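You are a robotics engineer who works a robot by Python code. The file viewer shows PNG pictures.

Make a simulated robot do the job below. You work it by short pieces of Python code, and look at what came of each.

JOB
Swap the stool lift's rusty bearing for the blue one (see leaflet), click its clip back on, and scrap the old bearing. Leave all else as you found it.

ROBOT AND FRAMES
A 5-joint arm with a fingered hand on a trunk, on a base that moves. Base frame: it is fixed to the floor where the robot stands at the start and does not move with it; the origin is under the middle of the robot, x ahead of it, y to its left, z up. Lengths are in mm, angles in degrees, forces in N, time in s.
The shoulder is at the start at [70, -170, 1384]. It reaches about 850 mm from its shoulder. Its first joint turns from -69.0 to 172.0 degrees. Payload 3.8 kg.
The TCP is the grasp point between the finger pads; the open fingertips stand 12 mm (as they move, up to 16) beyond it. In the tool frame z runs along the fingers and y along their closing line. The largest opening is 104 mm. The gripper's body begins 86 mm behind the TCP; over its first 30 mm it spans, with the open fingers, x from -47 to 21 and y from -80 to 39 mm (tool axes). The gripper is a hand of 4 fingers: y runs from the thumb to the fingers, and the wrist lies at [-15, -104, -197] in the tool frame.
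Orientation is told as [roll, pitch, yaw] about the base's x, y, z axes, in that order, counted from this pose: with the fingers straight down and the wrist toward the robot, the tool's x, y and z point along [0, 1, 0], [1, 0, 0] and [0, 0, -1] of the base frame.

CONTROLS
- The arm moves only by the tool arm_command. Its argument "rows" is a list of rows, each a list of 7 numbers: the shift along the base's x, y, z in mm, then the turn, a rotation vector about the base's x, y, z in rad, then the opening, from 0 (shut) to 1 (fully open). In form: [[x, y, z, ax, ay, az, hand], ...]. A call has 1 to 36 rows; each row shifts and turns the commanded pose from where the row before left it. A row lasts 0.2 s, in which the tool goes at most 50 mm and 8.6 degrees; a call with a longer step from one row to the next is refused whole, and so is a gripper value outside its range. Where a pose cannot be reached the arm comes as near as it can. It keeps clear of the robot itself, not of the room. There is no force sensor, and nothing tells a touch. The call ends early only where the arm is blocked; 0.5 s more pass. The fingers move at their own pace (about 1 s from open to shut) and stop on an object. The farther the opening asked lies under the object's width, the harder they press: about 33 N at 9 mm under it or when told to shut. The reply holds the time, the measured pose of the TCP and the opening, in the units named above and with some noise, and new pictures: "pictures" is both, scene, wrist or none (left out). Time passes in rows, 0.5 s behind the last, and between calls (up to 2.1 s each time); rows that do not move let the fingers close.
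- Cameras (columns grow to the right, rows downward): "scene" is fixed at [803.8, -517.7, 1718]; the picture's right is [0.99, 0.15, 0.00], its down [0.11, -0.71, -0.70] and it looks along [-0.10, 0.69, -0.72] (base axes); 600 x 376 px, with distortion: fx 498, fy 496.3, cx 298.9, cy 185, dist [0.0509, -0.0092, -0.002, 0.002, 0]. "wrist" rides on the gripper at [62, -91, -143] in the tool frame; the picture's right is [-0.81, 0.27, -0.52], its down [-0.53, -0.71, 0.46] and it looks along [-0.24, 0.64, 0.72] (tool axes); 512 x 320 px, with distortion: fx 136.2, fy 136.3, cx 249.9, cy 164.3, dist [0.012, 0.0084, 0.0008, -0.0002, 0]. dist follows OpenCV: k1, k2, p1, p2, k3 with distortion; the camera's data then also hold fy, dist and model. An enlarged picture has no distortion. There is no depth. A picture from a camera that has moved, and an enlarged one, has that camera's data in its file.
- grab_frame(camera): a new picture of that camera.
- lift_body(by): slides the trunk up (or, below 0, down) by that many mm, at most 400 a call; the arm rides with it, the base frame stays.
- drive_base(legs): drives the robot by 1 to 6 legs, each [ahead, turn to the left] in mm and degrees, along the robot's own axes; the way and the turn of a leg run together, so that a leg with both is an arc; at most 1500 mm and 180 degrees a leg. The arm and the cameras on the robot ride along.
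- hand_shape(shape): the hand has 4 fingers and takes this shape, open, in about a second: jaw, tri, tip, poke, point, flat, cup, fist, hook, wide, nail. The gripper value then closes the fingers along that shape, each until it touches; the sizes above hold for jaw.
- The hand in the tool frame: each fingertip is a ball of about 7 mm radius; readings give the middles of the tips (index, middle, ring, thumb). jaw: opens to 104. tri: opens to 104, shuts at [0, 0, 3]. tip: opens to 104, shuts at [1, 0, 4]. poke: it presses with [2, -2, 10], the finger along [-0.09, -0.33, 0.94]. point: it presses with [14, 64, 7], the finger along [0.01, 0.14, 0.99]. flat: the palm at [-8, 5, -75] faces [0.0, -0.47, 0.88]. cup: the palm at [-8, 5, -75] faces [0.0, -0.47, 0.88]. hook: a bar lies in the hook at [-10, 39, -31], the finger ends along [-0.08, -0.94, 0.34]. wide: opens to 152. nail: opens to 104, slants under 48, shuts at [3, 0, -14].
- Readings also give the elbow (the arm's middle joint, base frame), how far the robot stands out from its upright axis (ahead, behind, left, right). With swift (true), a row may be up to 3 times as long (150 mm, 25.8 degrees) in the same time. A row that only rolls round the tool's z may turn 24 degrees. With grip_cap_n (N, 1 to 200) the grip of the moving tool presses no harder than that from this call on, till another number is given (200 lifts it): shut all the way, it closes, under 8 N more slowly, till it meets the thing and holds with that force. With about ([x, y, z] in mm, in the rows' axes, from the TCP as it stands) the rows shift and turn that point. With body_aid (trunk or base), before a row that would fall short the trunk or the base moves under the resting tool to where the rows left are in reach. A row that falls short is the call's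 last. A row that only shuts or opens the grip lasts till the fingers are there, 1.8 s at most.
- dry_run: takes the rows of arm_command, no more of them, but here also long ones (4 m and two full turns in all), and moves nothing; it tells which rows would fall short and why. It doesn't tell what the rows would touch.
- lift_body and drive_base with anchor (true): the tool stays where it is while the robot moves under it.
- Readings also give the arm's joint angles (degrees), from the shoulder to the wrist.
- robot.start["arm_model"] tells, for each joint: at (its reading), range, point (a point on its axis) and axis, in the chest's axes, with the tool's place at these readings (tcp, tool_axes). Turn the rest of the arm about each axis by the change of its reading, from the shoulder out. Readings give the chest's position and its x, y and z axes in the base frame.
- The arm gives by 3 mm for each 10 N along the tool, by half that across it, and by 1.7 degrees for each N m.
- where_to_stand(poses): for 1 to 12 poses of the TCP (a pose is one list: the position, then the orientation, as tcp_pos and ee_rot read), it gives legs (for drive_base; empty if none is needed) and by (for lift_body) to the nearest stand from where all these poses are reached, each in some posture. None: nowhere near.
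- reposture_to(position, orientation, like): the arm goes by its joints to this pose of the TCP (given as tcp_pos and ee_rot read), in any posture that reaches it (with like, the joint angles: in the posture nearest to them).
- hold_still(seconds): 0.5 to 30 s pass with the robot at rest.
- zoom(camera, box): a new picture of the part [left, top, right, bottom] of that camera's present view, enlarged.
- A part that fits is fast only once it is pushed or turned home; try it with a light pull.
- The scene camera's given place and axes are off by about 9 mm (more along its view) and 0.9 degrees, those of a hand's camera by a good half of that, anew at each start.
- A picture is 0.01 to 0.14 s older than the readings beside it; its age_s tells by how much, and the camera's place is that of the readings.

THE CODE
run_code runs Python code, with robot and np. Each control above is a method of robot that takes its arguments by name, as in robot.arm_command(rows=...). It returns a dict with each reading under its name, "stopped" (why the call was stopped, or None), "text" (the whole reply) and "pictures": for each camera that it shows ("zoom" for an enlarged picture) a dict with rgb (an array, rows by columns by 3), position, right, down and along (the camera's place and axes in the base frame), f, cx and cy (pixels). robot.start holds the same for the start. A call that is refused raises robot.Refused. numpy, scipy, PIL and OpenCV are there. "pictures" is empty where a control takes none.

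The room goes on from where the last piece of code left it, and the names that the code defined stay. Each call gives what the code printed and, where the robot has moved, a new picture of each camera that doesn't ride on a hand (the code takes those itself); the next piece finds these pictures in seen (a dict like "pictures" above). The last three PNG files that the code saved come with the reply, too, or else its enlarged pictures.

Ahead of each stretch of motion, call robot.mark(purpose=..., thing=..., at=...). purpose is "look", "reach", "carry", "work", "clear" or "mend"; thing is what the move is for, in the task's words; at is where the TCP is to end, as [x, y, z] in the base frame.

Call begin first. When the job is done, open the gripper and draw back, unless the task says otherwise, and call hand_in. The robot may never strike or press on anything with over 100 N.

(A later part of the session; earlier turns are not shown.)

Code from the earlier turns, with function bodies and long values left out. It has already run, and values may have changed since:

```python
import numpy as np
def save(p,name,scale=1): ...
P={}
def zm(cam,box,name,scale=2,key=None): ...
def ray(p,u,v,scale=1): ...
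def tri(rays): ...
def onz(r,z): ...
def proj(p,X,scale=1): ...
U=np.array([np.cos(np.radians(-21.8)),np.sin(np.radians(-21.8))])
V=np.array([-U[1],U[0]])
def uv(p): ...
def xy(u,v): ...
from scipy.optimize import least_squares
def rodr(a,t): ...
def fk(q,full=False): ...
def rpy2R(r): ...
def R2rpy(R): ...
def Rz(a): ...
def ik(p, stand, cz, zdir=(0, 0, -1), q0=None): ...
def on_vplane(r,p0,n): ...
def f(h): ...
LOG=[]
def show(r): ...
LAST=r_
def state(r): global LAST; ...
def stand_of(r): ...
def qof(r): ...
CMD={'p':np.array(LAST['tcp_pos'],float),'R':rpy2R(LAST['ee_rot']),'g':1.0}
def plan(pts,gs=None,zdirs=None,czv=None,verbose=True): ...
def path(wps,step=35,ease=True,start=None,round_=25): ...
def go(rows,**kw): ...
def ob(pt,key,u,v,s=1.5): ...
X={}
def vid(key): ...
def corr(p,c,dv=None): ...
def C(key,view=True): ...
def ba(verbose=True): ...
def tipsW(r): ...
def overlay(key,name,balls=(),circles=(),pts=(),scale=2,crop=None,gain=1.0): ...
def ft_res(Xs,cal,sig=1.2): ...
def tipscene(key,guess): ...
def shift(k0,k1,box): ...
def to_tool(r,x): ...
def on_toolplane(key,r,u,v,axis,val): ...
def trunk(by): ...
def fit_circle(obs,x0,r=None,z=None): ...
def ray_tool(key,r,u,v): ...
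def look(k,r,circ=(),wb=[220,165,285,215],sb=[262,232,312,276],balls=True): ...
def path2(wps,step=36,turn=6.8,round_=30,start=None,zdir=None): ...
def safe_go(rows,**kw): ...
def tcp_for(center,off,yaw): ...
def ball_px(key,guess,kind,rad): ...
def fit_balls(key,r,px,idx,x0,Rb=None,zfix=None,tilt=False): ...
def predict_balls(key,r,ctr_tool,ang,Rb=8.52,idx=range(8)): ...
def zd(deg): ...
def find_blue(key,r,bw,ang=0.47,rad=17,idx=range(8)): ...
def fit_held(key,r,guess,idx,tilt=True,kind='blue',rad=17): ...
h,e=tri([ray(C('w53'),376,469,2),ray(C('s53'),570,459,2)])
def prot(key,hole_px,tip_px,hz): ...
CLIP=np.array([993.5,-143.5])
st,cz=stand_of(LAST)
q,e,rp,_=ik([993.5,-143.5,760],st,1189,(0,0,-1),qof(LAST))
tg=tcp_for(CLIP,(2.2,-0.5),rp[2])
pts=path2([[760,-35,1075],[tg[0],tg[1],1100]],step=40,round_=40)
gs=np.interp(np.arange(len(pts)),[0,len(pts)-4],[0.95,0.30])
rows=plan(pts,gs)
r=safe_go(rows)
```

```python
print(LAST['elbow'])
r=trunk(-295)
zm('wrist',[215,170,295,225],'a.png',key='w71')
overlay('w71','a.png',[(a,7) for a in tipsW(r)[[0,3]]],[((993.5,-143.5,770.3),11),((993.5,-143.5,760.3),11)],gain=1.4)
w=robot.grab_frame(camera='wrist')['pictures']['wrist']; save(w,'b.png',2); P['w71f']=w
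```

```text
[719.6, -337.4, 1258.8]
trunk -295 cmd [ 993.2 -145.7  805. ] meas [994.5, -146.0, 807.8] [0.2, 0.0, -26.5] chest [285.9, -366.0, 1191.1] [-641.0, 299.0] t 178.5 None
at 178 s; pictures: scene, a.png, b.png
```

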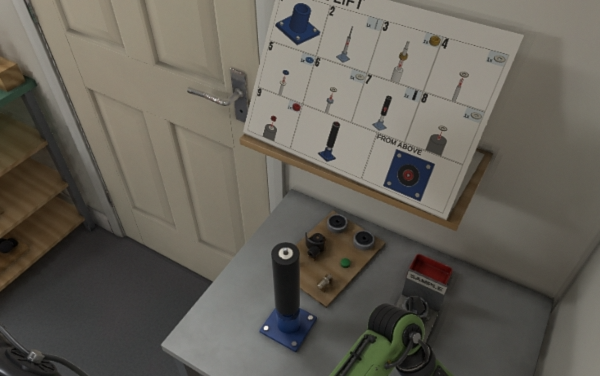

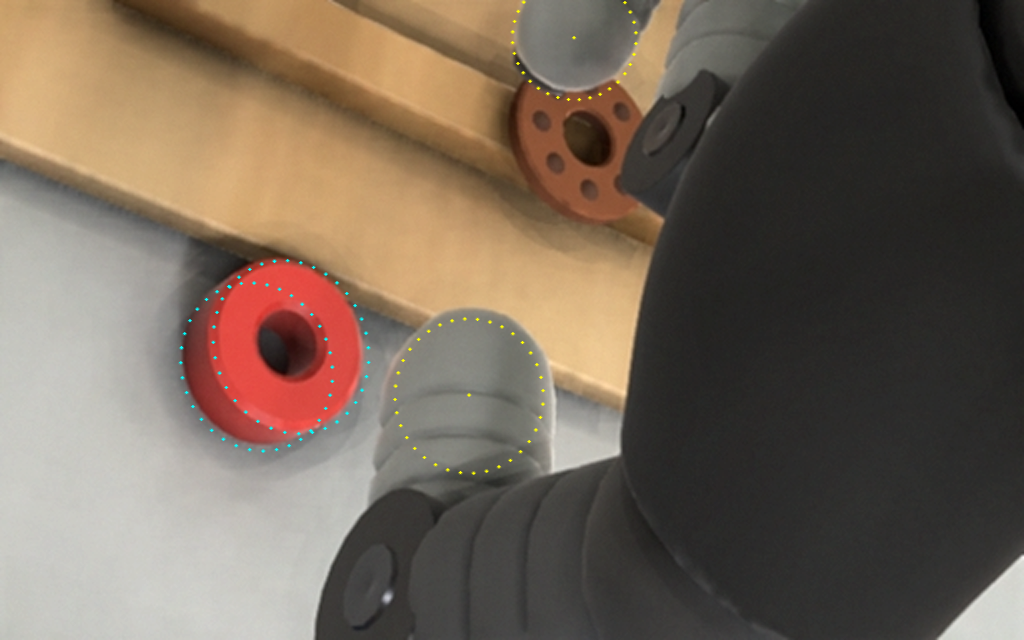

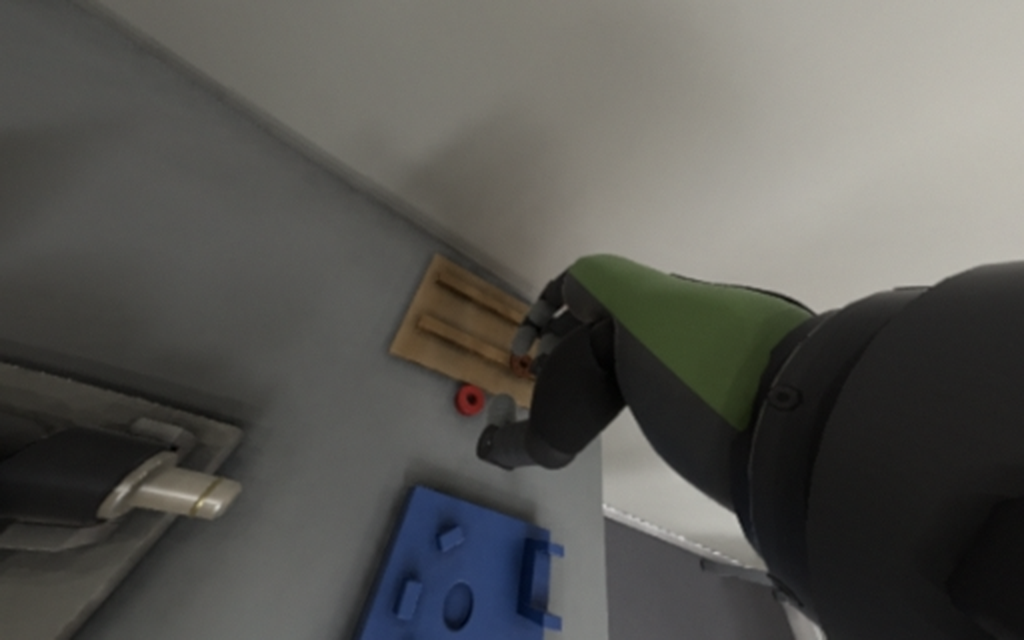

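```python
zm('wrist',[222,190,248,210],'a.png',key='w72')
overlay('w72','a.png',[],[],gain=1.2)
save(P['w2_top'],'b.png',2); save(P['s2_top'],'c.png',2)
for q in LOG:
    if q.get('shape')=='nail': print(q['t'],q['tcp_pos'],q['ee_rot'],q['gripper_width'],q['fingertips'][0],q['fingertips'][3])
```

```text
73.5 [700.2, -2.6, 1025.8] [0.1, 0.0, 47.9] 92.0 [0.0, 57.3, 2.8] [0.5, -58.4, 1.8]
74.9 [700.1, -3.4, 1018.3] [0.4, 0.0, 48.0] 40.8 [1.3, 26.0, -14.3] [1.0, -28.1, -15.0]
76.4 [701.9, -3.4, 1004.5] [0.3, 0.0, 48.0] 29.0 [2.3, 22.6, -12.9] [2.2, -23.0, -15.1]
77.2 [702.9, -2.8, 1001.6] [0.4, 0.0, 48.0] 29.0 [2.1, 22.1, -14.8] [0.9, -22.0, -15.5]
79.8 [702.4, -2.0, 1003.6] [0.4, 0.0, 48.0] 16.9 [3.4, 14.8, -12.8] [2.1, -17.7, -15.3]
80.8 [702.7, -2.6, 1009.8] [0.3, 0.0, 48.0] 16.5 [3.4, 14.8, -12.8] [2.1, -17.7, -15.3]
84.5 [786.2, -144.6, 765.8] [0.2, 0.2, 35.8] 15.9 [3.2, 15.5, -14.0] [3.3, -17.6, -14.1]
85.4 [789.7, -143.0, 754.0] [0.0, 0.0, 36.8] 16.0 [3.2, 15.5, -14.0] [3.5, -17.4, -15.0]
87.6 [790.8, -143.5, 783.5] [0.0, 0.1, 34.6] 32.1 [1.9, 23.9, -13.7] [3.5, -23.9, -14.1]
91.2 [702.0, -3.3, 1000.6] [0.1, 0.0, 48.5] 31.6 [1.9, 23.9, -13.7] [2.0, -22.7, -14.3]
92.4 [702.1, -3.2, 1000.9] [0.2, 0.0, 48.5] 18.9 [3.3, 16.9, -14.1] [2.1, -17.1, -14.8]
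93.5 [701.6, -3.3, 1008.8] [0.1, 0.1, 48.3] 18.8 [3.3, 16.9, -14.1] [2.1, -17.1, -14.8]
98.0 [1023.6, -189.5, 1000.3] [0.3, 0.1, -41.9] 18.8 [3.3, 16.9, -14.1] [2.1, -17.1, -14.8]
101.0 [1023.2, -190.9, 805.7] [0.2, -0.2, -42.0] 18.8 [3.3, 16.9, -14.1] [2.1, -17.1, -14.8]
102.4 [1020.7, -189.2, 774.5] [0.0, -0.2, -38.2] 18.8 [3.3, 16.9, -14.1] [2.1, -17.1, -14.8]
103.9 [1022.8, -192.5, 768.9] [0.0, -0.1, -37.8] 18.8 [3.3, 16.9, -14.1] [2.1, -17.1, -14.8]
105.7 [1023.7, -190.7, 784.2] [0.0, -0.2, -39.8] 30.0 [2.4, 23.7, -13.5] [2.0, -23.3, -15.9]
107.5 [1089.4, -137.3, 780.5] [-0.2, -0.9, -10.2] 26.8 [1.8, 19.3, -13.6] [2.0, -23.3, -15.9]
108.8 [1079.6, -135.9, 774.9] [-0.4, -0.3, -11.6] 45.5 [1.3, 32.3, -13.9] [0.4, -29.3, -15.2]
110.6 [1087.5, -137.7, 774.9] [-0.2, -1.7, -9.3] 30.9 [1.6, 22.4, -13.9] [0.9, -24.0, -14.8]
112.5 [1078.9, -136.8, 776.5] [-0.3, -3.2, -8.3] 43.5 [0.6, 28.6, -14.3] [1.0, -29.3, -14.8]
113.9 [1079.8, -136.8, 769.0] [-0.1, -3.1, -8.3] 46.8 [1.2, 30.2, -13.5] [1.1, -30.7, -14.6]
116.9 [1090.0, -138.3, 769.9] [-0.3, -3.0, -7.0] 18.5 [2.5, 15.8, -13.3] [2.1, -18.0, -14.8]
118.3 [1076.6, -135.1, 798.6] [-0.1, -0.2, -14.5] 18.5 [3.3, 16.0, -14.7] [3.0, -17.8, -15.1]
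121.1 [1076.8, -136.2, 991.6] [-0.2, -0.1, -14.5] 18.5 [3.3, 16.0, -14.7] [3.0, -17.8, -15.1]
125.3 [703.7, -5.8, 1031.1] [0.0, -0.1, 47.1] 18.6 [3.3, 16.0, -14.7] [3.0, -17.8, -15.1]
126.8 [704.7, -5.9, 1019.2] [-0.1, 0.0, 47.6] 18.6 [3.3, 16.0, -14.7] [3.0, -17.8, -15.1]
128.4 [704.7, -4.5, 1000.8] [0.0, 0.0, 48.2] 18.6 [3.3, 16.0, -14.7] [3.0, -17.8, -15.1]
130.7 [703.8, -4.5, 1045.1] [0.0, -0.2, 46.9] 33.9 [1.7, 23.9, -13.2] [2.1, -25.2, -15.0]
133.7 [788.4, -144.3, 759.5] [-0.1, 0.2, 36.4] 33.9 [1.7, 23.9, -13.2] [2.1, -25.2, -15.0]
135.8 [790.8, -144.3, 753.2] [-0.1, 0.2, 36.4] 16.2 [4.0, 14.2, -13.4] [1.9, -18.8, -13.6]
136.8 [791.2, -144.9, 773.0] [0.2, -0.3, 35.2] 15.7 [4.0, 14.2, -13.4] [2.5, -19.4, -15.1]
140.0 [704.9, -3.4, 1032.0] [0.2, 0.0, 47.0] 16.1 [4.0, 14.2, -13.4] [2.5, -18.8, -14.5]
141.0 [707.4, -2.8, 1026.1] [0.1, 0.0, 46.8] 16.1 [4.0, 14.2, -13.4] [2.5, -18.8, -14.5]
142.3 [706.7, -4.7, 1013.5] [0.0, -0.2, 46.9] 16.1 [4.0, 14.2, -13.4] [2.5, -18.8, -14.5]
143.4 [706.6, -5.2, 1004.0] [0.2, -0.1, 47.5] 16.1 [4.0, 14.2, -13.4] [2.5, -18.8, -14.5]
145.6 [706.9, -2.2, 1046.2] [-0.1, -0.2, 46.5] 33.4 [2.2, 24.4, -12.7] [1.9, -26.4, -13.2]
170.1 [702.4, -4.5, 1052.5] [-0.1, -0.3, 50.3] 96.9 [0.7, 58.3, 1.3] [0.2, -59.2, 2.0]
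174.6 [995.3, -145.1, 1101.7] [0.3, 0.0, -26.5] 30.0 [1.6, 21.0, -14.2] [2.0, -23.2, -15.4]
178.5 [994.5, -146.0, 807.8] [0.2, 0.0, -26.5] 31.4 [1.7, 22.3, -14.2] [2.0, -23.2, -15.4]
at 178 s; pictures: a.png, b.png, c.png
```

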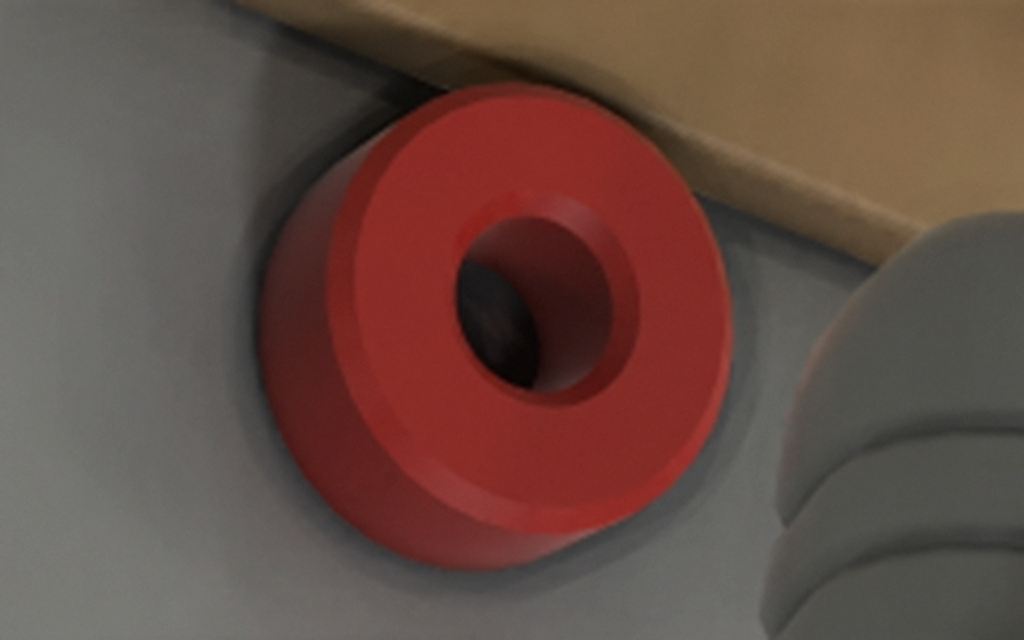

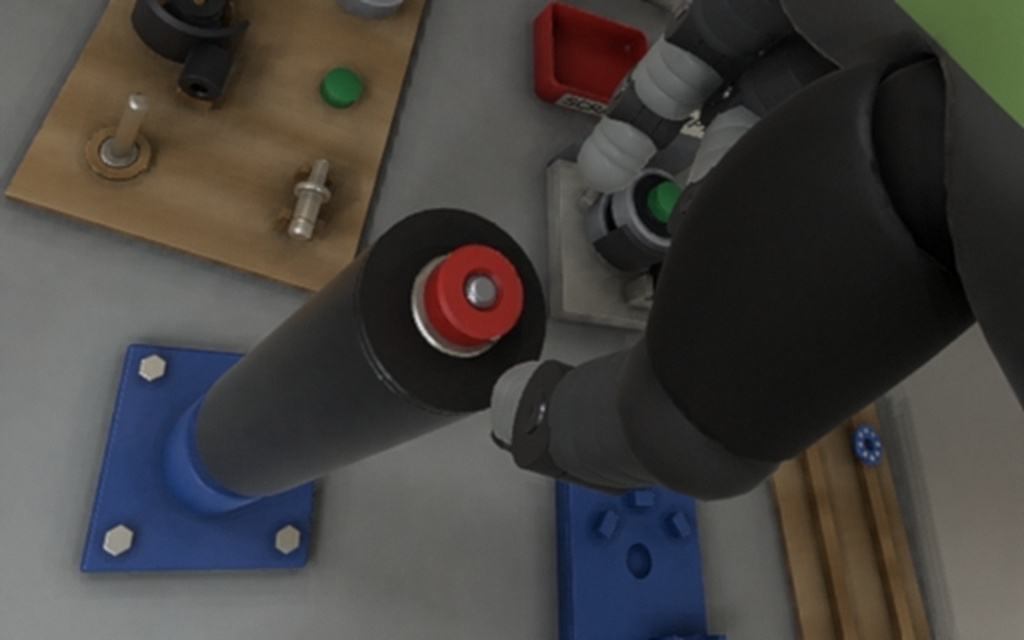

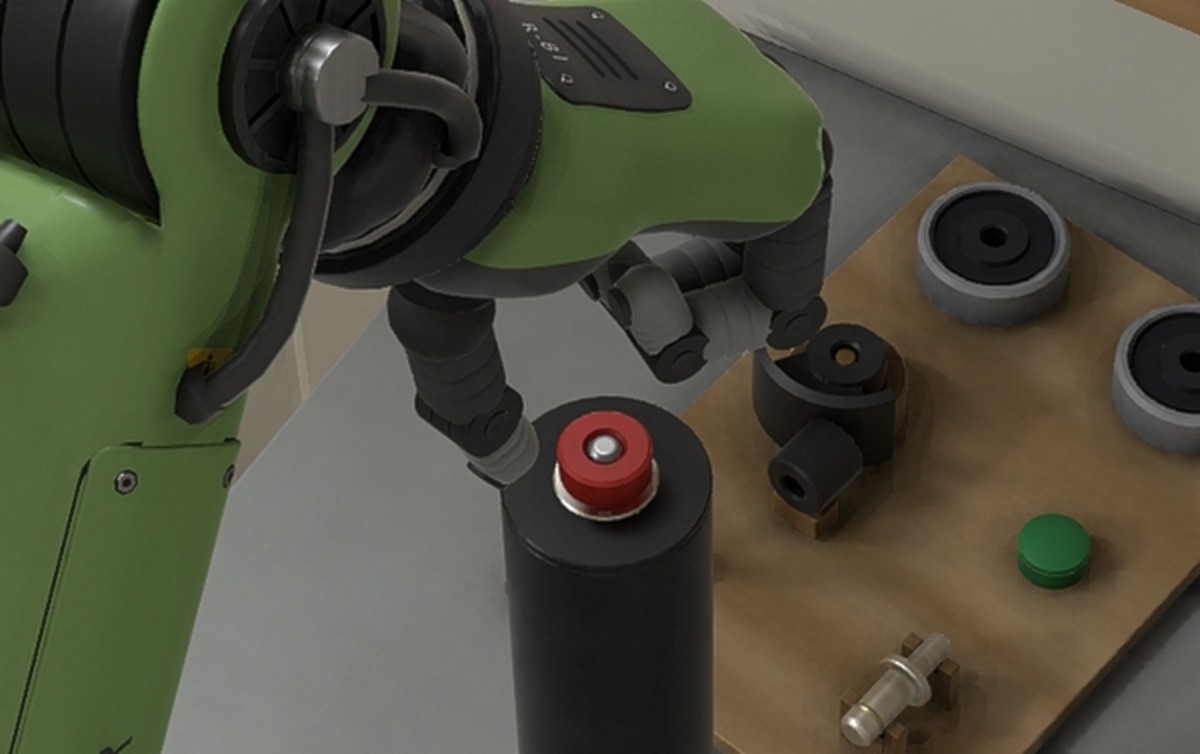

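```python
k='w72'
bot=[(k,u,v) for u,v in [(262,320),(280,410),(340,505),(410,555),(480,571),(275,255)]]
wall=[(k,u,v) for u,v in [(330,270),(345,190),(345,375),(400,465),(470,518),(545,535),(610,525),(450,92),(520,83)]]
hole=[(k,u,v) for u,v in [(456,245),(480,208),(535,192),(595,215),(635,285),(630,360),(590,400),(545,407)]]
face=[(k,u,v) for u,v in [(356,265),(375,185),(430,122),(510,97),(728,320),(640,480),(560,506),(470,485),(400,420),(365,340)]]
def f(x):
    cx,cy,R,H,rh,ch=x; out=[]
    for obs,z,rad in ((bot,760.3+ch,R),(wall,760.3+H-ch,R),(hole,760.3+H,rh),(face,760.3+H,R-ch)):
        out+=[np.linalg.norm(onz(ray(C(kk),u,v,2),z)[:2]-[cx,cy])-rad for kk,u,v in obs]
    return out
s=least_squares(f,[993.5,-143.5,11,10,5,1]); print(s.x,np.abs(s.fun).max())
print(uv(s.x[:2]) if True else '')
for p in [(230,0),(450,90),(700,190),(875,268)]: print('board foot',uv(onz(ray(C(k),*p,2),760.3)[:2]))
for p in [(0,135),(200,222),(420,312),(620,392)]: print('board top',uv(onz(ray(C('w71'),*p,2),766.7)[:2]))
print('rusty',onz(ray(C('w71'),587,137,2),778.4))
```

```text
[ 994.1 -143.7   11.     9.4    5.2    1. ] 0.2516856164770509
[524.2 146.4]
board foot [535.8 163.8]
board foot [536.6 151.1]
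board foot [537.7 136.2]
board foot [538.  125.1]
board top [533.8 190.3]
board top [535.1 162.2]
board top [537.4 128.4]
board top [539.9  94.1]
rusty [1023.4 -190.   778.4]
at 178 s; pictures: none, as the robot has not moved
```

```python
zm('wrist',[235,125,315,185],'a.png',key='w73')
overlay('w73','a.png',[(a,7) for a in tipsW(r)[[0]]],[],gain=2.0)
for kk in ('s60','s61','s62','s64'):
    print(kk,P[kk]['rgb'].shape)
overlay('s64','b.png',[],[],gain=1.7)
overlay('s62','c.png',[],[],gain=1.7)
for nm in ('n1','n2','nr','f1','f2','fr'): print(nm,uv(X[nm][:2]),X[nm][2])
```

```text
s60 (377, 600, 3)
s61 (377, 600, 3)
s62 (377, 600, 3)
s64 (377, 600, 3)
n1 [567.6 206.5] 773.890577994903
n2 [557.3 205.5] 772.8048012395411
nr [574.1  57.5] 772.0821814070661
f1 [617.1 209.7] 775.076235661079
f2 [607.6 208.9] 773.535737839736
fr [622.5  60.7] 772.7648606234684
at 178 s; pictures: a.png, b.png, c.png
```

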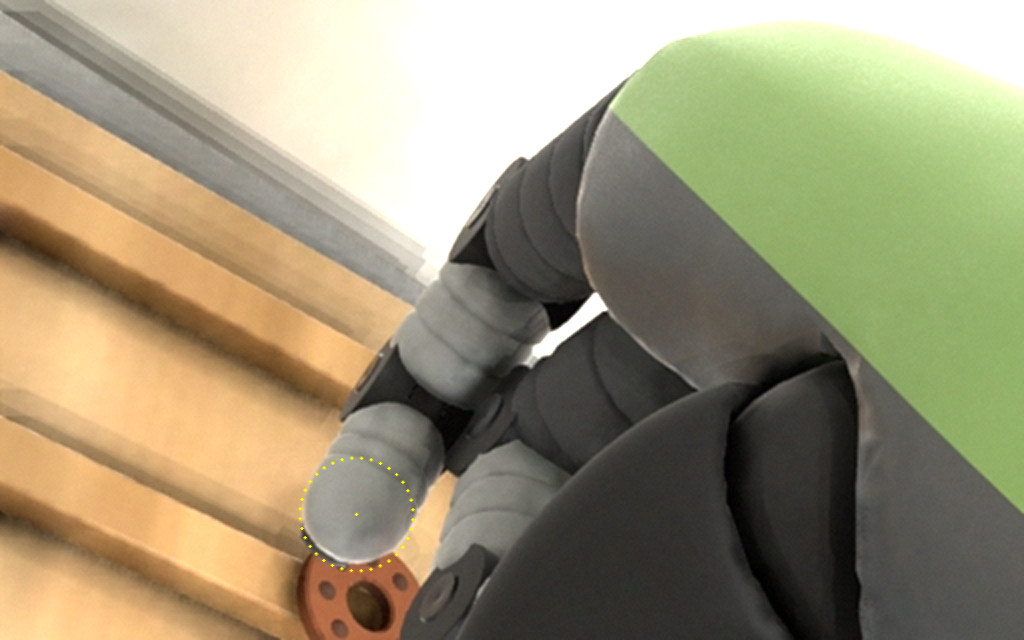

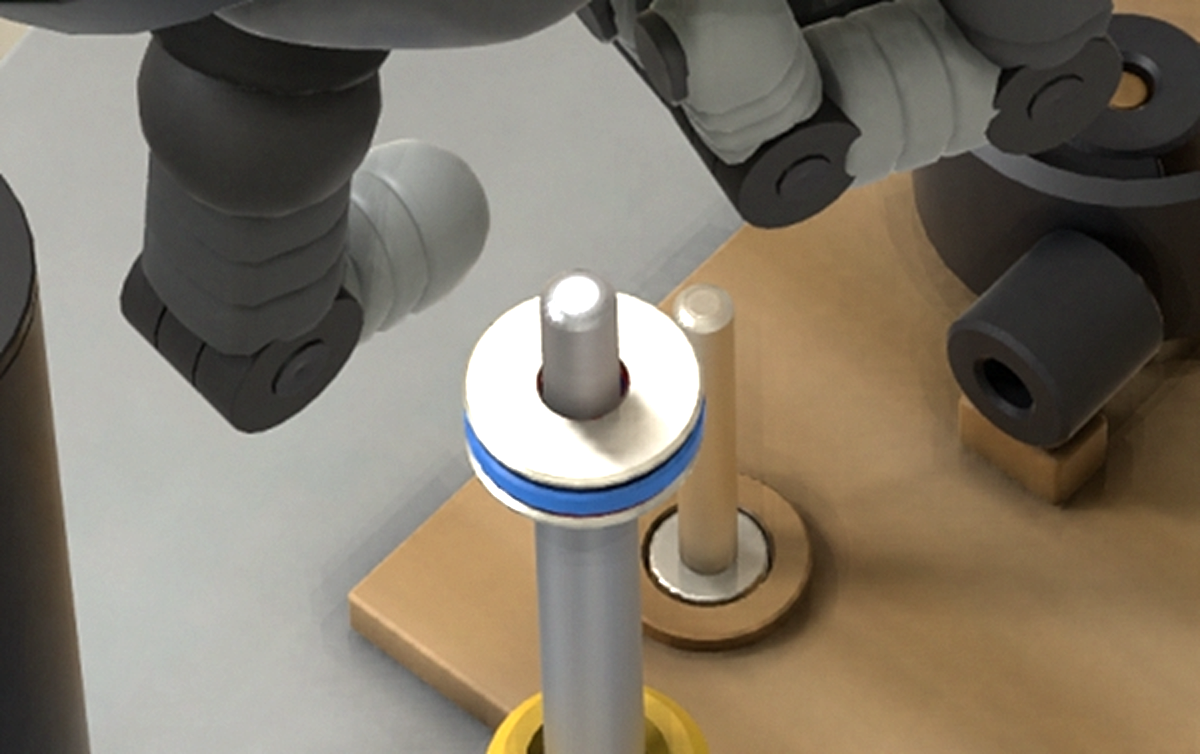

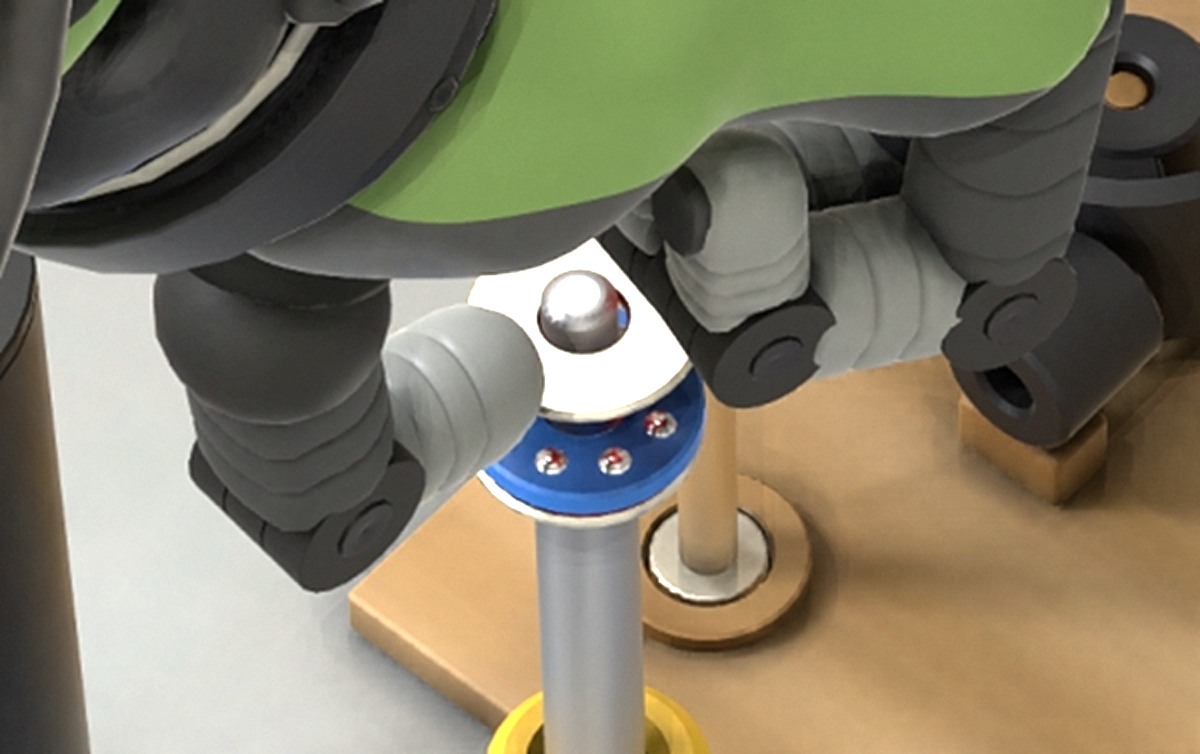

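```python
for xx in (8,10,12):
    print(xx,'DIP',on_toolplane('w73',r,370,372,0,xx),'PIP',on_toolplane('w73',r,480,207,0,xx),'thumb IP',on_toolplane('w71',r,370,583,0,xx+1))
for p in [(0,418),(150,478),(290,548),(0,468),(150,530),(290,590)]: print('rail edge',uv(onz(ray(C('w73'),*p,2),774.2)[:2]))
for p in [(120,0),(300,90),(480,165),(340,0),(510,85)]: print('rail edge w71',uv(onz(ray(C('w71'),*p,2),774.2)[:2]))
```

```text
8 DIP [  8.   39.4 -19.1] PIP [  8.   58.7 -35.8] thumb IP [  9.  -45.6 -22.3]
10 DIP [ 10.   34.8 -23.4] PIP [ 10.   53.5 -39.5] thumb IP [ 11.  -47.2 -26.6]
12 DIP [ 12.   30.3 -27.8] PIP [ 12.   48.2 -43.3] thumb IP [ 13.  -48.8 -30.9]
rail edge [569.1 180.3]
rail edge [572.8 154.9]
rail edge [574.1 128.3]
rail edge [561.2 177.5]
rail edge [564.2 152.3]
rail edge [566.8 126.6]
rail edge w71 [554.7 184.6]
rail edge w71 [555.3 157.4]
rail edge w71 [558.3 128.3]
rail edge w71 [571.8 155.9]
rail edge w71 [573.2 126.5]
at 178 s; pictures: none, as the robot has not moved
```

```python
CLIP=np.array([994.1,-143.7])
tg=tcp_for(CLIP,(2.7,1.0),-20.5); print(tg)
bias=np.array([0.8,-0.2])
t2=tg-bias
pts=[[993.0,-145.7,798],[t2[0]+0.3,t2[1],785],[t2[0],t2[1],773],[t2[0],t2[1],766.5]]
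r=safe_go(plan(pts,[0.27]*4),) if False else go(plan(pts,[0.27]*4),grip_cap_n=4)
zm('wrist',[225,160,290,215],'a.png',key='w74')
overlay('w74','a.png',[(a,7) for a in tipsW(r)[[0,3]]],[((994.1,-143.7,769.8),10),((994.1,-143.7,761.3),11)],gain=1.4)
```

```text
[ 992.2 -145.9]
rows 4 ik worst 0.0 end q [ 20.9  38.5  72.4 -87.6  75.3] yaw -21.6 max step 13.1 max turn 1.6
cmd [ 991.4 -145.7  766.5] [  0.    0.  -21.6] | meas [993.0, -145.6, 769.2] [-0.1, 0.0, -21.9] w 29.4 chest z 1191.1 t 179.7 stopped None
tips [[2.1, 22.3, -13.6], [-9.7, -3.6, -47.1], [-24.6, -6.9, -55.7], [1.8, -22.1, -15.0]] ["joints allow a turn about the tool's z of: [0.0, 0.0]"]
at 180 s; pictures: scene, a.png
```

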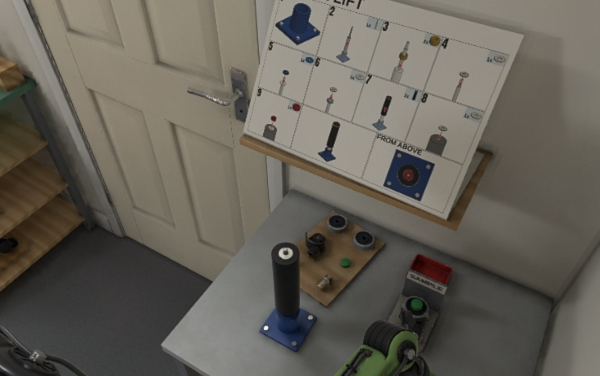

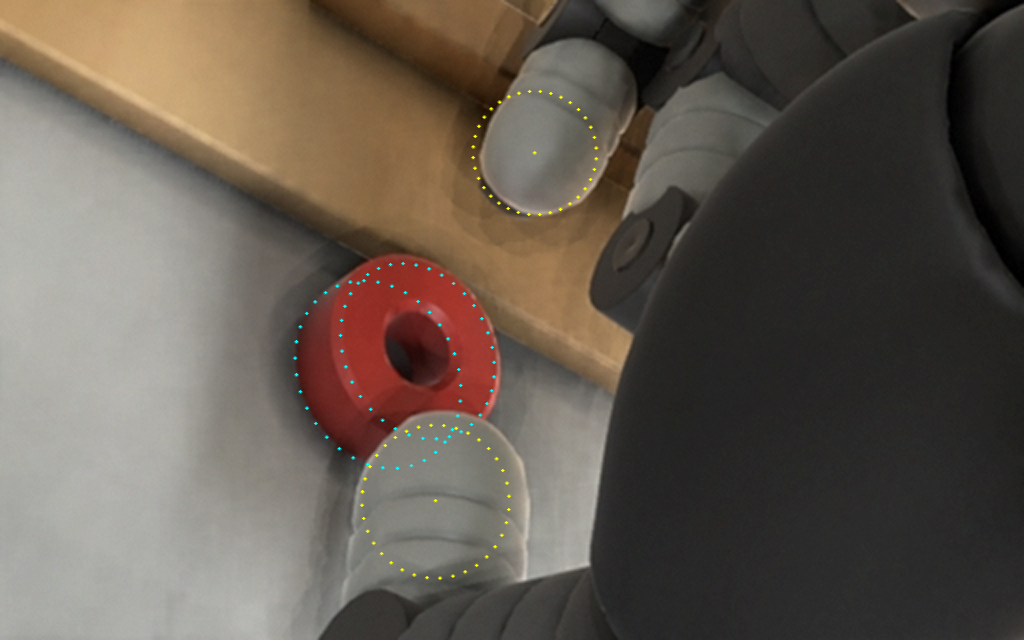

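```python
h,e=tri([ray(C('w74'),421,345,2),ray(C('w72'),548,298,2)]); print('tri',h,e,to_tool(r,h))
for zz in (769.7,770.3):
    a=onz(ray(C('w74'),421,345,2),zz); print(a,to_tool(r,a),uv(a[:2]))
for p in [(310,0),(480,105)]: print('rail foot',uv(onz(ray(C('w74'),*p,2),766.5)[:2]))
for p in [(0,32),(250,180),(600,366)]: print('board top',uv(onz(ray(C('w74'),*p,2),766.5)[:2]))
for p in [(0,58),(250,205),(600,388)]: print('board foot',uv(onz(ray(C('w74'),*p,2),760.3)[:2]))
```

```text
tri [ 993.3 -142.3  772.7] [np.float64(0.08303928279066587), np.float64(0.0830392827907626)] [ 3.2 -1.  -3.5]
[ 994.6 -144.1  769.7] [ 2.   0.9 -0.5] [524.8 146.3]
[ 994.4 -143.7  770.3] [ 2.3  0.5 -1.1] [524.4 146.6]
rail foot [560.5 173.6]
rail foot [561.8 147.7]
board top [532.5 202.8]
board top [533.5 171.1]
board top [537.6 121.5]
board foot [533.8 201. ]
board foot [534.7 168.3]
board foot [539.2 117.1]
at 180 s; pictures: none, as the robot has not moved
```

```python
p0=CMD['p'].copy()
d=np.array([-0.5*U[0]-0.4*V[0],-0.5*U[1]-0.4*V[1]])
pts=[[p0[0]+d[0],p0[1]+d[1],762.5],[p0[0]+d[0],p0[1]+d[1],759],[p0[0]+d[0],p0[1]+d[1],757.2]]
r=go(plan(pts,[0.22]*3),grip_cap_n=4)
zm('wrist',[235,160,290,205],'a.png',key='w75')
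overlay('w75','a.png',[(a,7) for a in tipsW(r)[[0,3]]],[((994.4,-143.9,769.8),10)],gain=1.4)
```

```text
rows 3 ik worst 0.0 end q [ 20.1  38.2  71.8 -85.6  74.8] yaw -20.3 max step 4.1 max turn 0.5
cmd [ 990.8 -145.9  757.2] [ -0.    0.  -20.3] | meas [992.4, -146.3, 761.9] [0.3, -0.2, -20.4] w 22.4 chest z 1190.5 t 180.8 stopped None
tips [[3.0, 16.6, -15.2], [-8.6, -4.0, -49.4], [-24.2, -7.7, -57.7], [2.2, -19.2, -15.6]] ["joints allow a turn about the tool's z of: [0.0, 0.0]"]
at 181 s; pictures: scene, a.png
```

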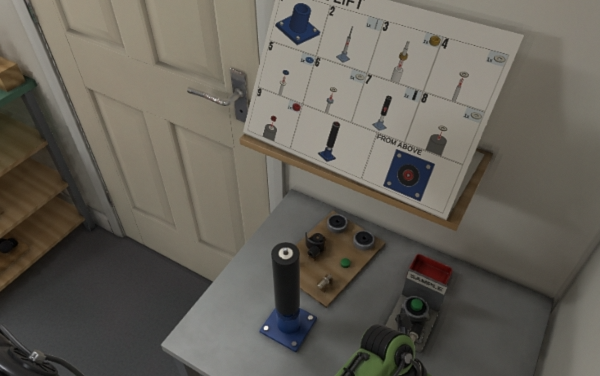

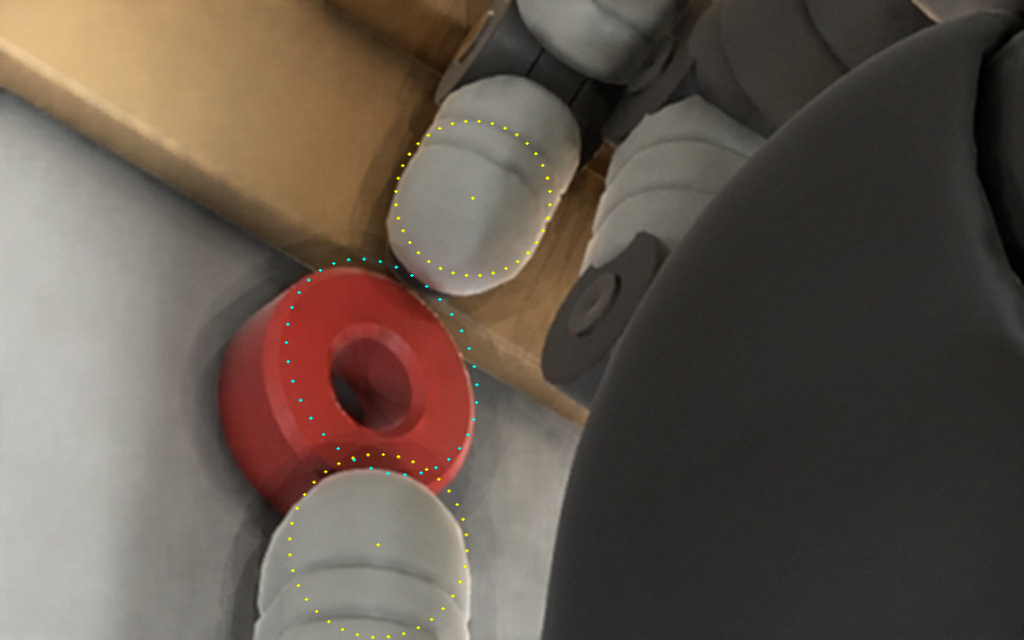

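```python
rows=[[0,0,-0.7,0,0,0,0.16],[0,0,0,0,0,0,0.04],[0,0,0,0,0,0,0.04]]
r=go(rows,grip_cap_n=4)
zm('wrist',[235,160,290,205],'a.png',key='w76')
overlay('w76','a.png',[(a,7) for a in tipsW(r)[[0,3]]],[((994.4,-143.9,769.8),10)],gain=1.4)
```

```text
cmd [ 990.8 -145.9  756.5] [ -0.    0.  -20.3] | meas [992.6, -145.9, 758.7] [0.1, 0.0, -20.3] w 17.2 chest z 1190.4 t 182.1 stopped None
tips [[2.7, 15.9, -14.2], [-8.8, -4.1, -53.6], [-25.2, -5.9, -63.0], [1.4, -16.9, -14.8]] ["joints allow a turn about the tool's z of: [0.0, 0.0]"]
at 182 s; pictures: scene, a.png
```

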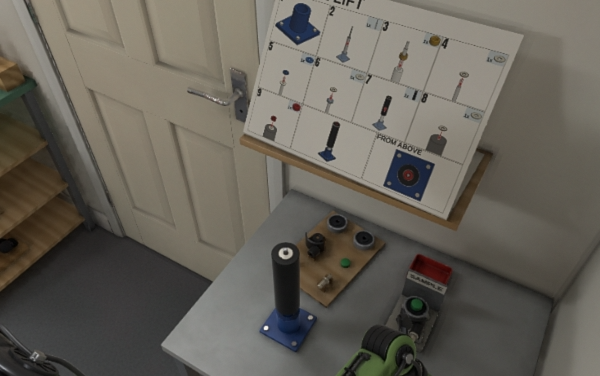

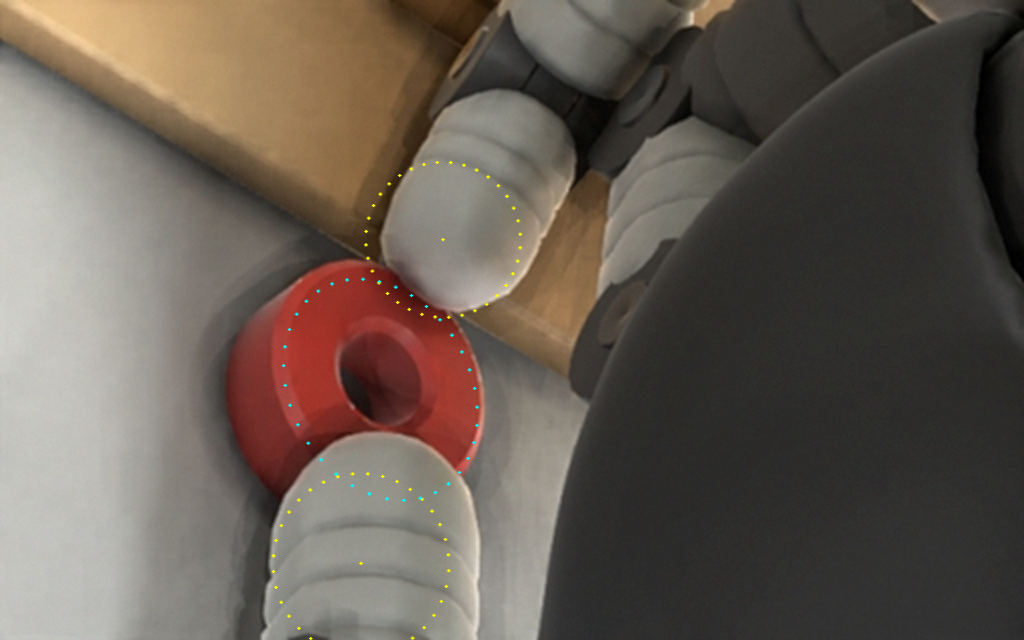

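```python
robot.mark(purpose='carry',thing='red clip, to the rod tip',at=[704.5,-4.5,1030])
p0=CMD['p'].copy()
pts=[p0+[0,0,3],p0+[-0.3,0,9],p0+[-0.6,0,17],p0+[-1,0,24]]
r=go(plan(pts,0.04))
zm('wrist',[235,160,290,205],'a.png',key='w77')
overlay('w77','a.png',[(a,7) for a in tipsW(r)[[0,3]]],[],gain=1.4)
```

```text
rows 4 ik worst 0.0 end q [ 21.9  39.   73.8 -90.7  75.8] yaw -23.2 max step 8.0 max turn 1.1
cmd [ 989.8 -145.9  780.5] [ -0.    0.  -23.2] | meas [992.0, -146.8, 780.8] [0.0, -0.3, -23.3] w 16.8 chest z 1190.8 t 184.1 stopped None
tips [[3.4, 15.3, -14.5], [-8.8, -4.1, -53.6], [-24.9, -4.6, -62.8], [2.7, -16.8, -15.5]] ["joints allow a turn about the tool's z of: [0.0, 0.0]"]
at 184 s; pictures: scene, a.png
```

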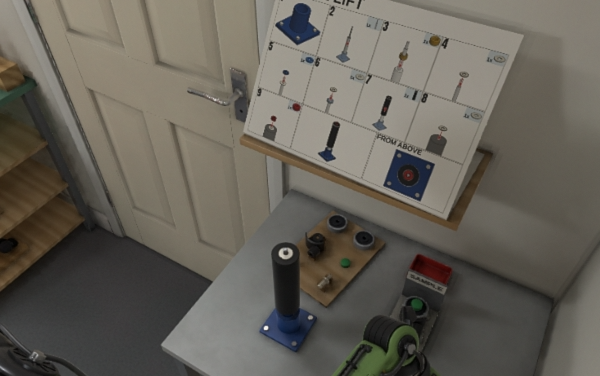

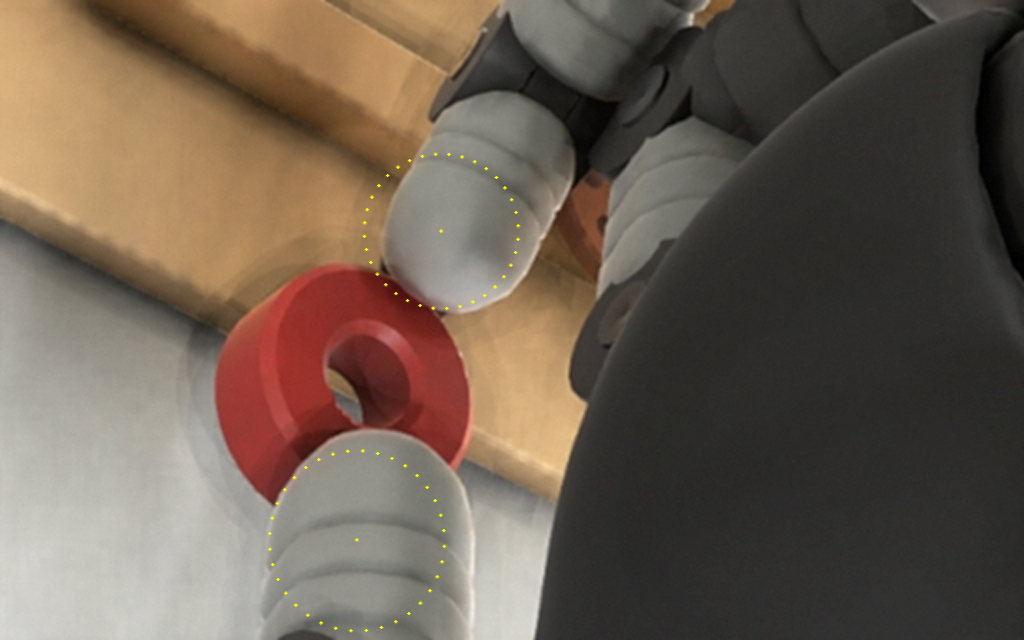

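```python
zm('wrist',[247,174,273,198],'a.png',key='w78')
overlay('w78','a.png',[],[],gain=1.4)
r78=r
```

```text
at 184 s; pictures: a.png
```

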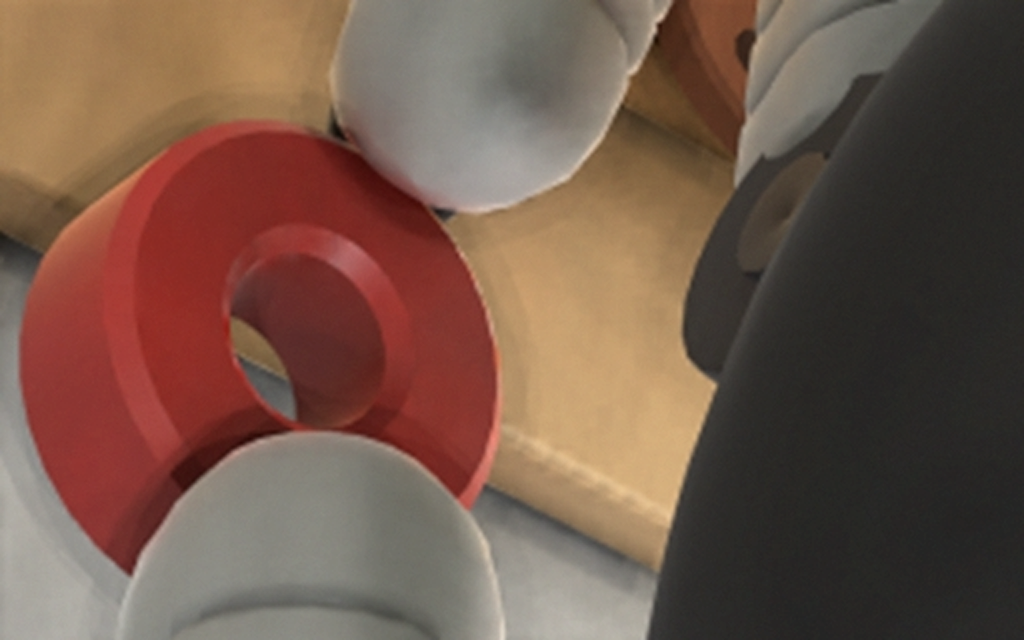

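```python
def fit_ring(key,r,sets,x0,free_tilt=True):
    """sets: list of (points, depth below top, radius); pose in the tool frame"""
    Rt=rpy2R(r['ee_rot']); t=np.array(r['tcp_pos'],float)
    def f(x):
        c=x[:3]; n=np.array([x[3],x[4],1.0]); n/=np.linalg.norm(n); out=[]
        for pts,dep,rad in sets:
            cc=c+dep*n
            for u,v in pts:
                o,d=ray(C(key),u,v,2); o=Rt.T@(o-t); d=Rt.T@d
                p=o+d*((cc-o)@n)/(d@n); out.append(np.linalg.norm(p-cc)-rad)
        if not free_tilt: out+=[100*x[3],100*x[4]]
        return out
    s=least_squares(f,x0); return s.x[:3],np.degrees(s.x[3:5]),np.abs(s.fun).max()
face=[(135,280),(145,215),(185,160),(250,135),(320,140),(440,225),(480,300),(494,380),(480,460),(185,445),(150,375)]
wall=[(105,270),(120,205),(165,152),(240,120),(115,350),(160,460)]
bot=[(20,350),(30,425),(70,510),(125,570),(28,290)]
hole=[(223,300),(245,245),(300,224),(360,245),(403,305),(413,360),(395,410),(250,385)]
print(fit_ring('w78',r,[(face,0,10),(wall,1,11),(bot,8.4,11),(hole,0,5.2)],[3,0,-10,0,0]))
print(fit_ring('w78',r,[(face,0,10),(wall,1,11),(bot,8.4,11),(hole,0,5.2)],[3,0,-10,0,0],False))
```

```text
(array([  4.2,  -0.6, -12.4]), array([ 0.7, -1.3]), np.float64(0.28060977302426426))
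(array([  3.8,   0. , -11.5]), array([ 0., -0.]), np.float64(0.36745731066707243))
at 184 s; pictures: none, as the robot has not moved
```

```python
r=trunk(175)
tg=tcp_for((700.7,-3.1),(4.0,-0.3),46.5); print(tg)
pts=path2([[900,-100,1020],[790,-50,1056],[tg[0],tg[1],1052],[tg[0],tg[1],1033]],step=36,round_=30)
for p in pts[-8:]: print(np.round(p,1),round(np.hypot(p[0]-700.8,p[1]+3.3)))
rows=plan(pts,0.04)
r=safe_go(rows)
look('79',r,[((700.7,-3.1,1028.4),3)],wb=[235,160,290,210],sb=[262,225,312,269],balls=False)
```

```text
trunk 175 cmd [ 989.8 -145.9  955.5] meas [992.3, -146.3, 954.4] [0.0, -0.4, -23.3] chest [285.6, -365.7, 1362.3] [-816.0, 124.0] t 186.6 None
[703.8  -5.6]
[ 832.9  -69.5 1042. ] 148
[ 808.8  -58.5 1049.6] 121
[ 785.8  -47.6 1054. ] 96
[ 763.6  -36.4 1054.8] 71
[ 741.4  -25.  1053.7] 46
[ 718.6  -13.3 1052.7] 20
[ 704.1   -5.8 1045.2] 4
[ 703.8   -5.6 1033. ] 4
rows 14 ik worst 0.0 end q [  13.9   12.5  122.7 -101.7   20.5] yaw 46.4 max step 35.0 max turn 6.6
cmd [ 703.8   -5.6 1033. ] [ 0.   0.  46.4] | meas [706.6, -6.4, 1034.6] [-0.3, -0.2, 46.1] w 16.7 chest z 1361.9 t 190.4 stopped None
tips [[3.4, 15.3, -14.5], [-8.8, -4.1, -53.6], [-24.9, -4.6, -62.8], [1.9, -16.5, -14.9]] ["joints allow a turn about the tool's z of: [0.0, 0.0]"]
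at 190 s; pictures: scene, a.png, b.png
```

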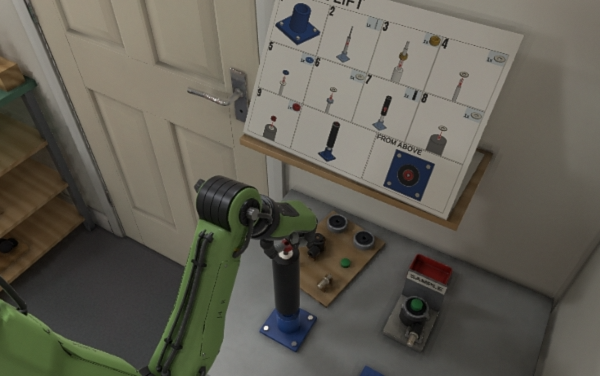

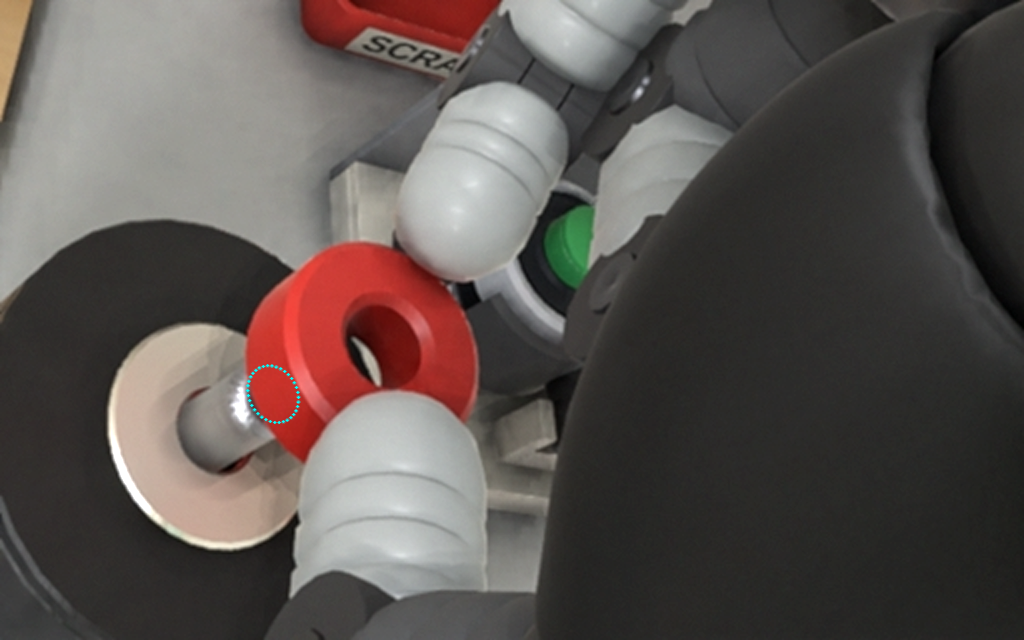

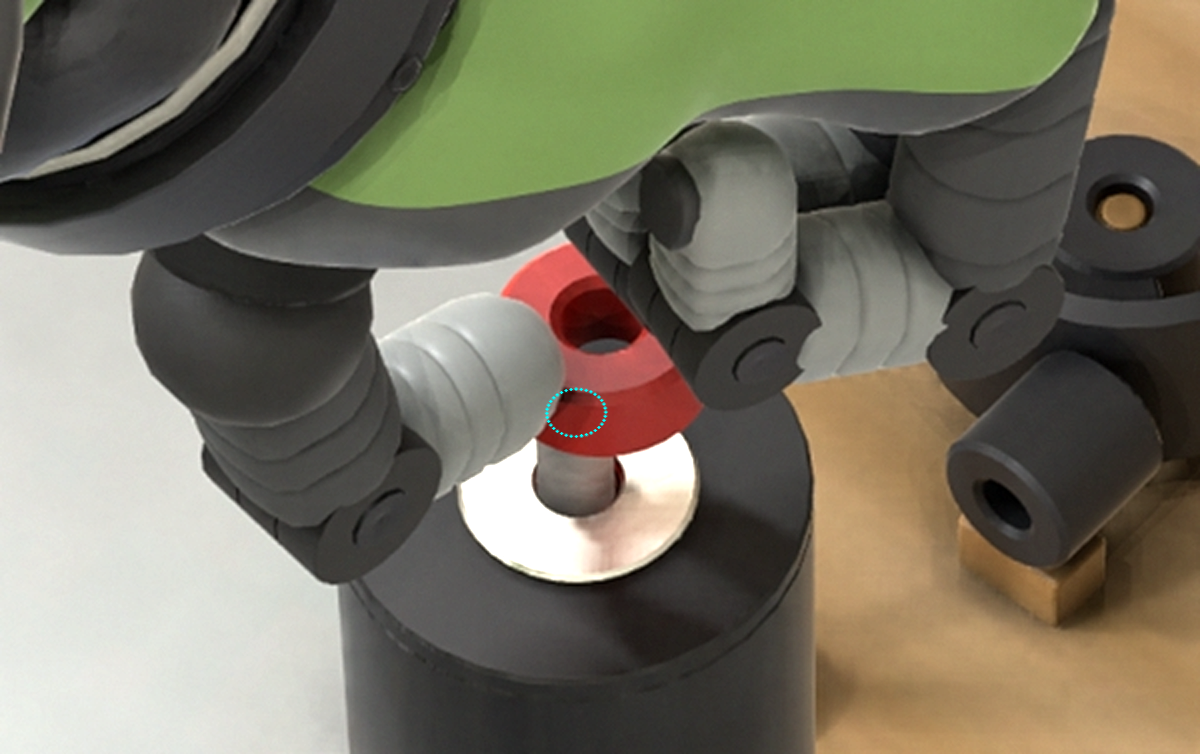

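```python
h,e=tri([ray(C('w79'),387,339,2),ray(C('s79'),601,315,2)]); print('clip hole',h,e,to_tool(r,h))
b,e=tri([ray(C('w79'),215,431,2),ray(C('s79'),578,480,2)]); print('washer hole',b,e,to_tool(r,b))
print('tip (s70)',onz(ray(C('s70'),573,290,2),1028.4),'washer (s70)',onz(ray(C('s70'),578,358,2),1016.7))
print(h-b)
```

```text
clip hole [ 703.6   -3.7 1045.5] [np.float64(0.13813734436554317), np.float64(0.13813734436581235)] [  4.   -0.1 -11. ]
washer hole [ 700.5   -3.2 1016.5] [np.float64(0.27882559134109347), np.float64(0.2788255913411646)] [ 6.8 -2.  18. ]
tip (s70) [ 700.3   -3.  1028.4] washer (s70) [ 700.6   -2.8 1016.7]
[ 3.2 -0.5 29. ]
at 190 s; pictures: none, as the robot has not moved
```

```python
p0=CMD['p'].copy()
pts=[p0+[-1.8,0.4,-2],p0+[-2.6,0.6,-5]]
r=go(plan(pts,0.04))
look('80',r,[((700.4,-3.0,1028.4),3)],wb=[235,160,290,210],sb=[262,225,312,269],balls=False)
print(shift('s79','s80',[520,250,640,380]))
```

```text
rows 2 ik worst 0.0 end q [  13.4   12.   122.3 -100.6   19.7] yaw 47.3 max step 3.1 max turn 0.6
cmd [ 701.2   -5.  1028. ] [ 0.   0.  47.3] | meas [703.9, -5.2, 1029.3] [-0.2, -0.1, 47.0] w 16.7 chest z 1361.9 t 191.2 stopped None
tips [[3.4, 15.3, -14.5], [-8.8, -4.1, -53.6], [-24.9, -4.6, -62.8], [1.9, -16.5, -14.9]] ["joints allow a turn about the tool's z of: [0.0, 0.0]"]
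(-29, 28, 0.99)
at 191 s; pictures: scene, a.png, b.png
```

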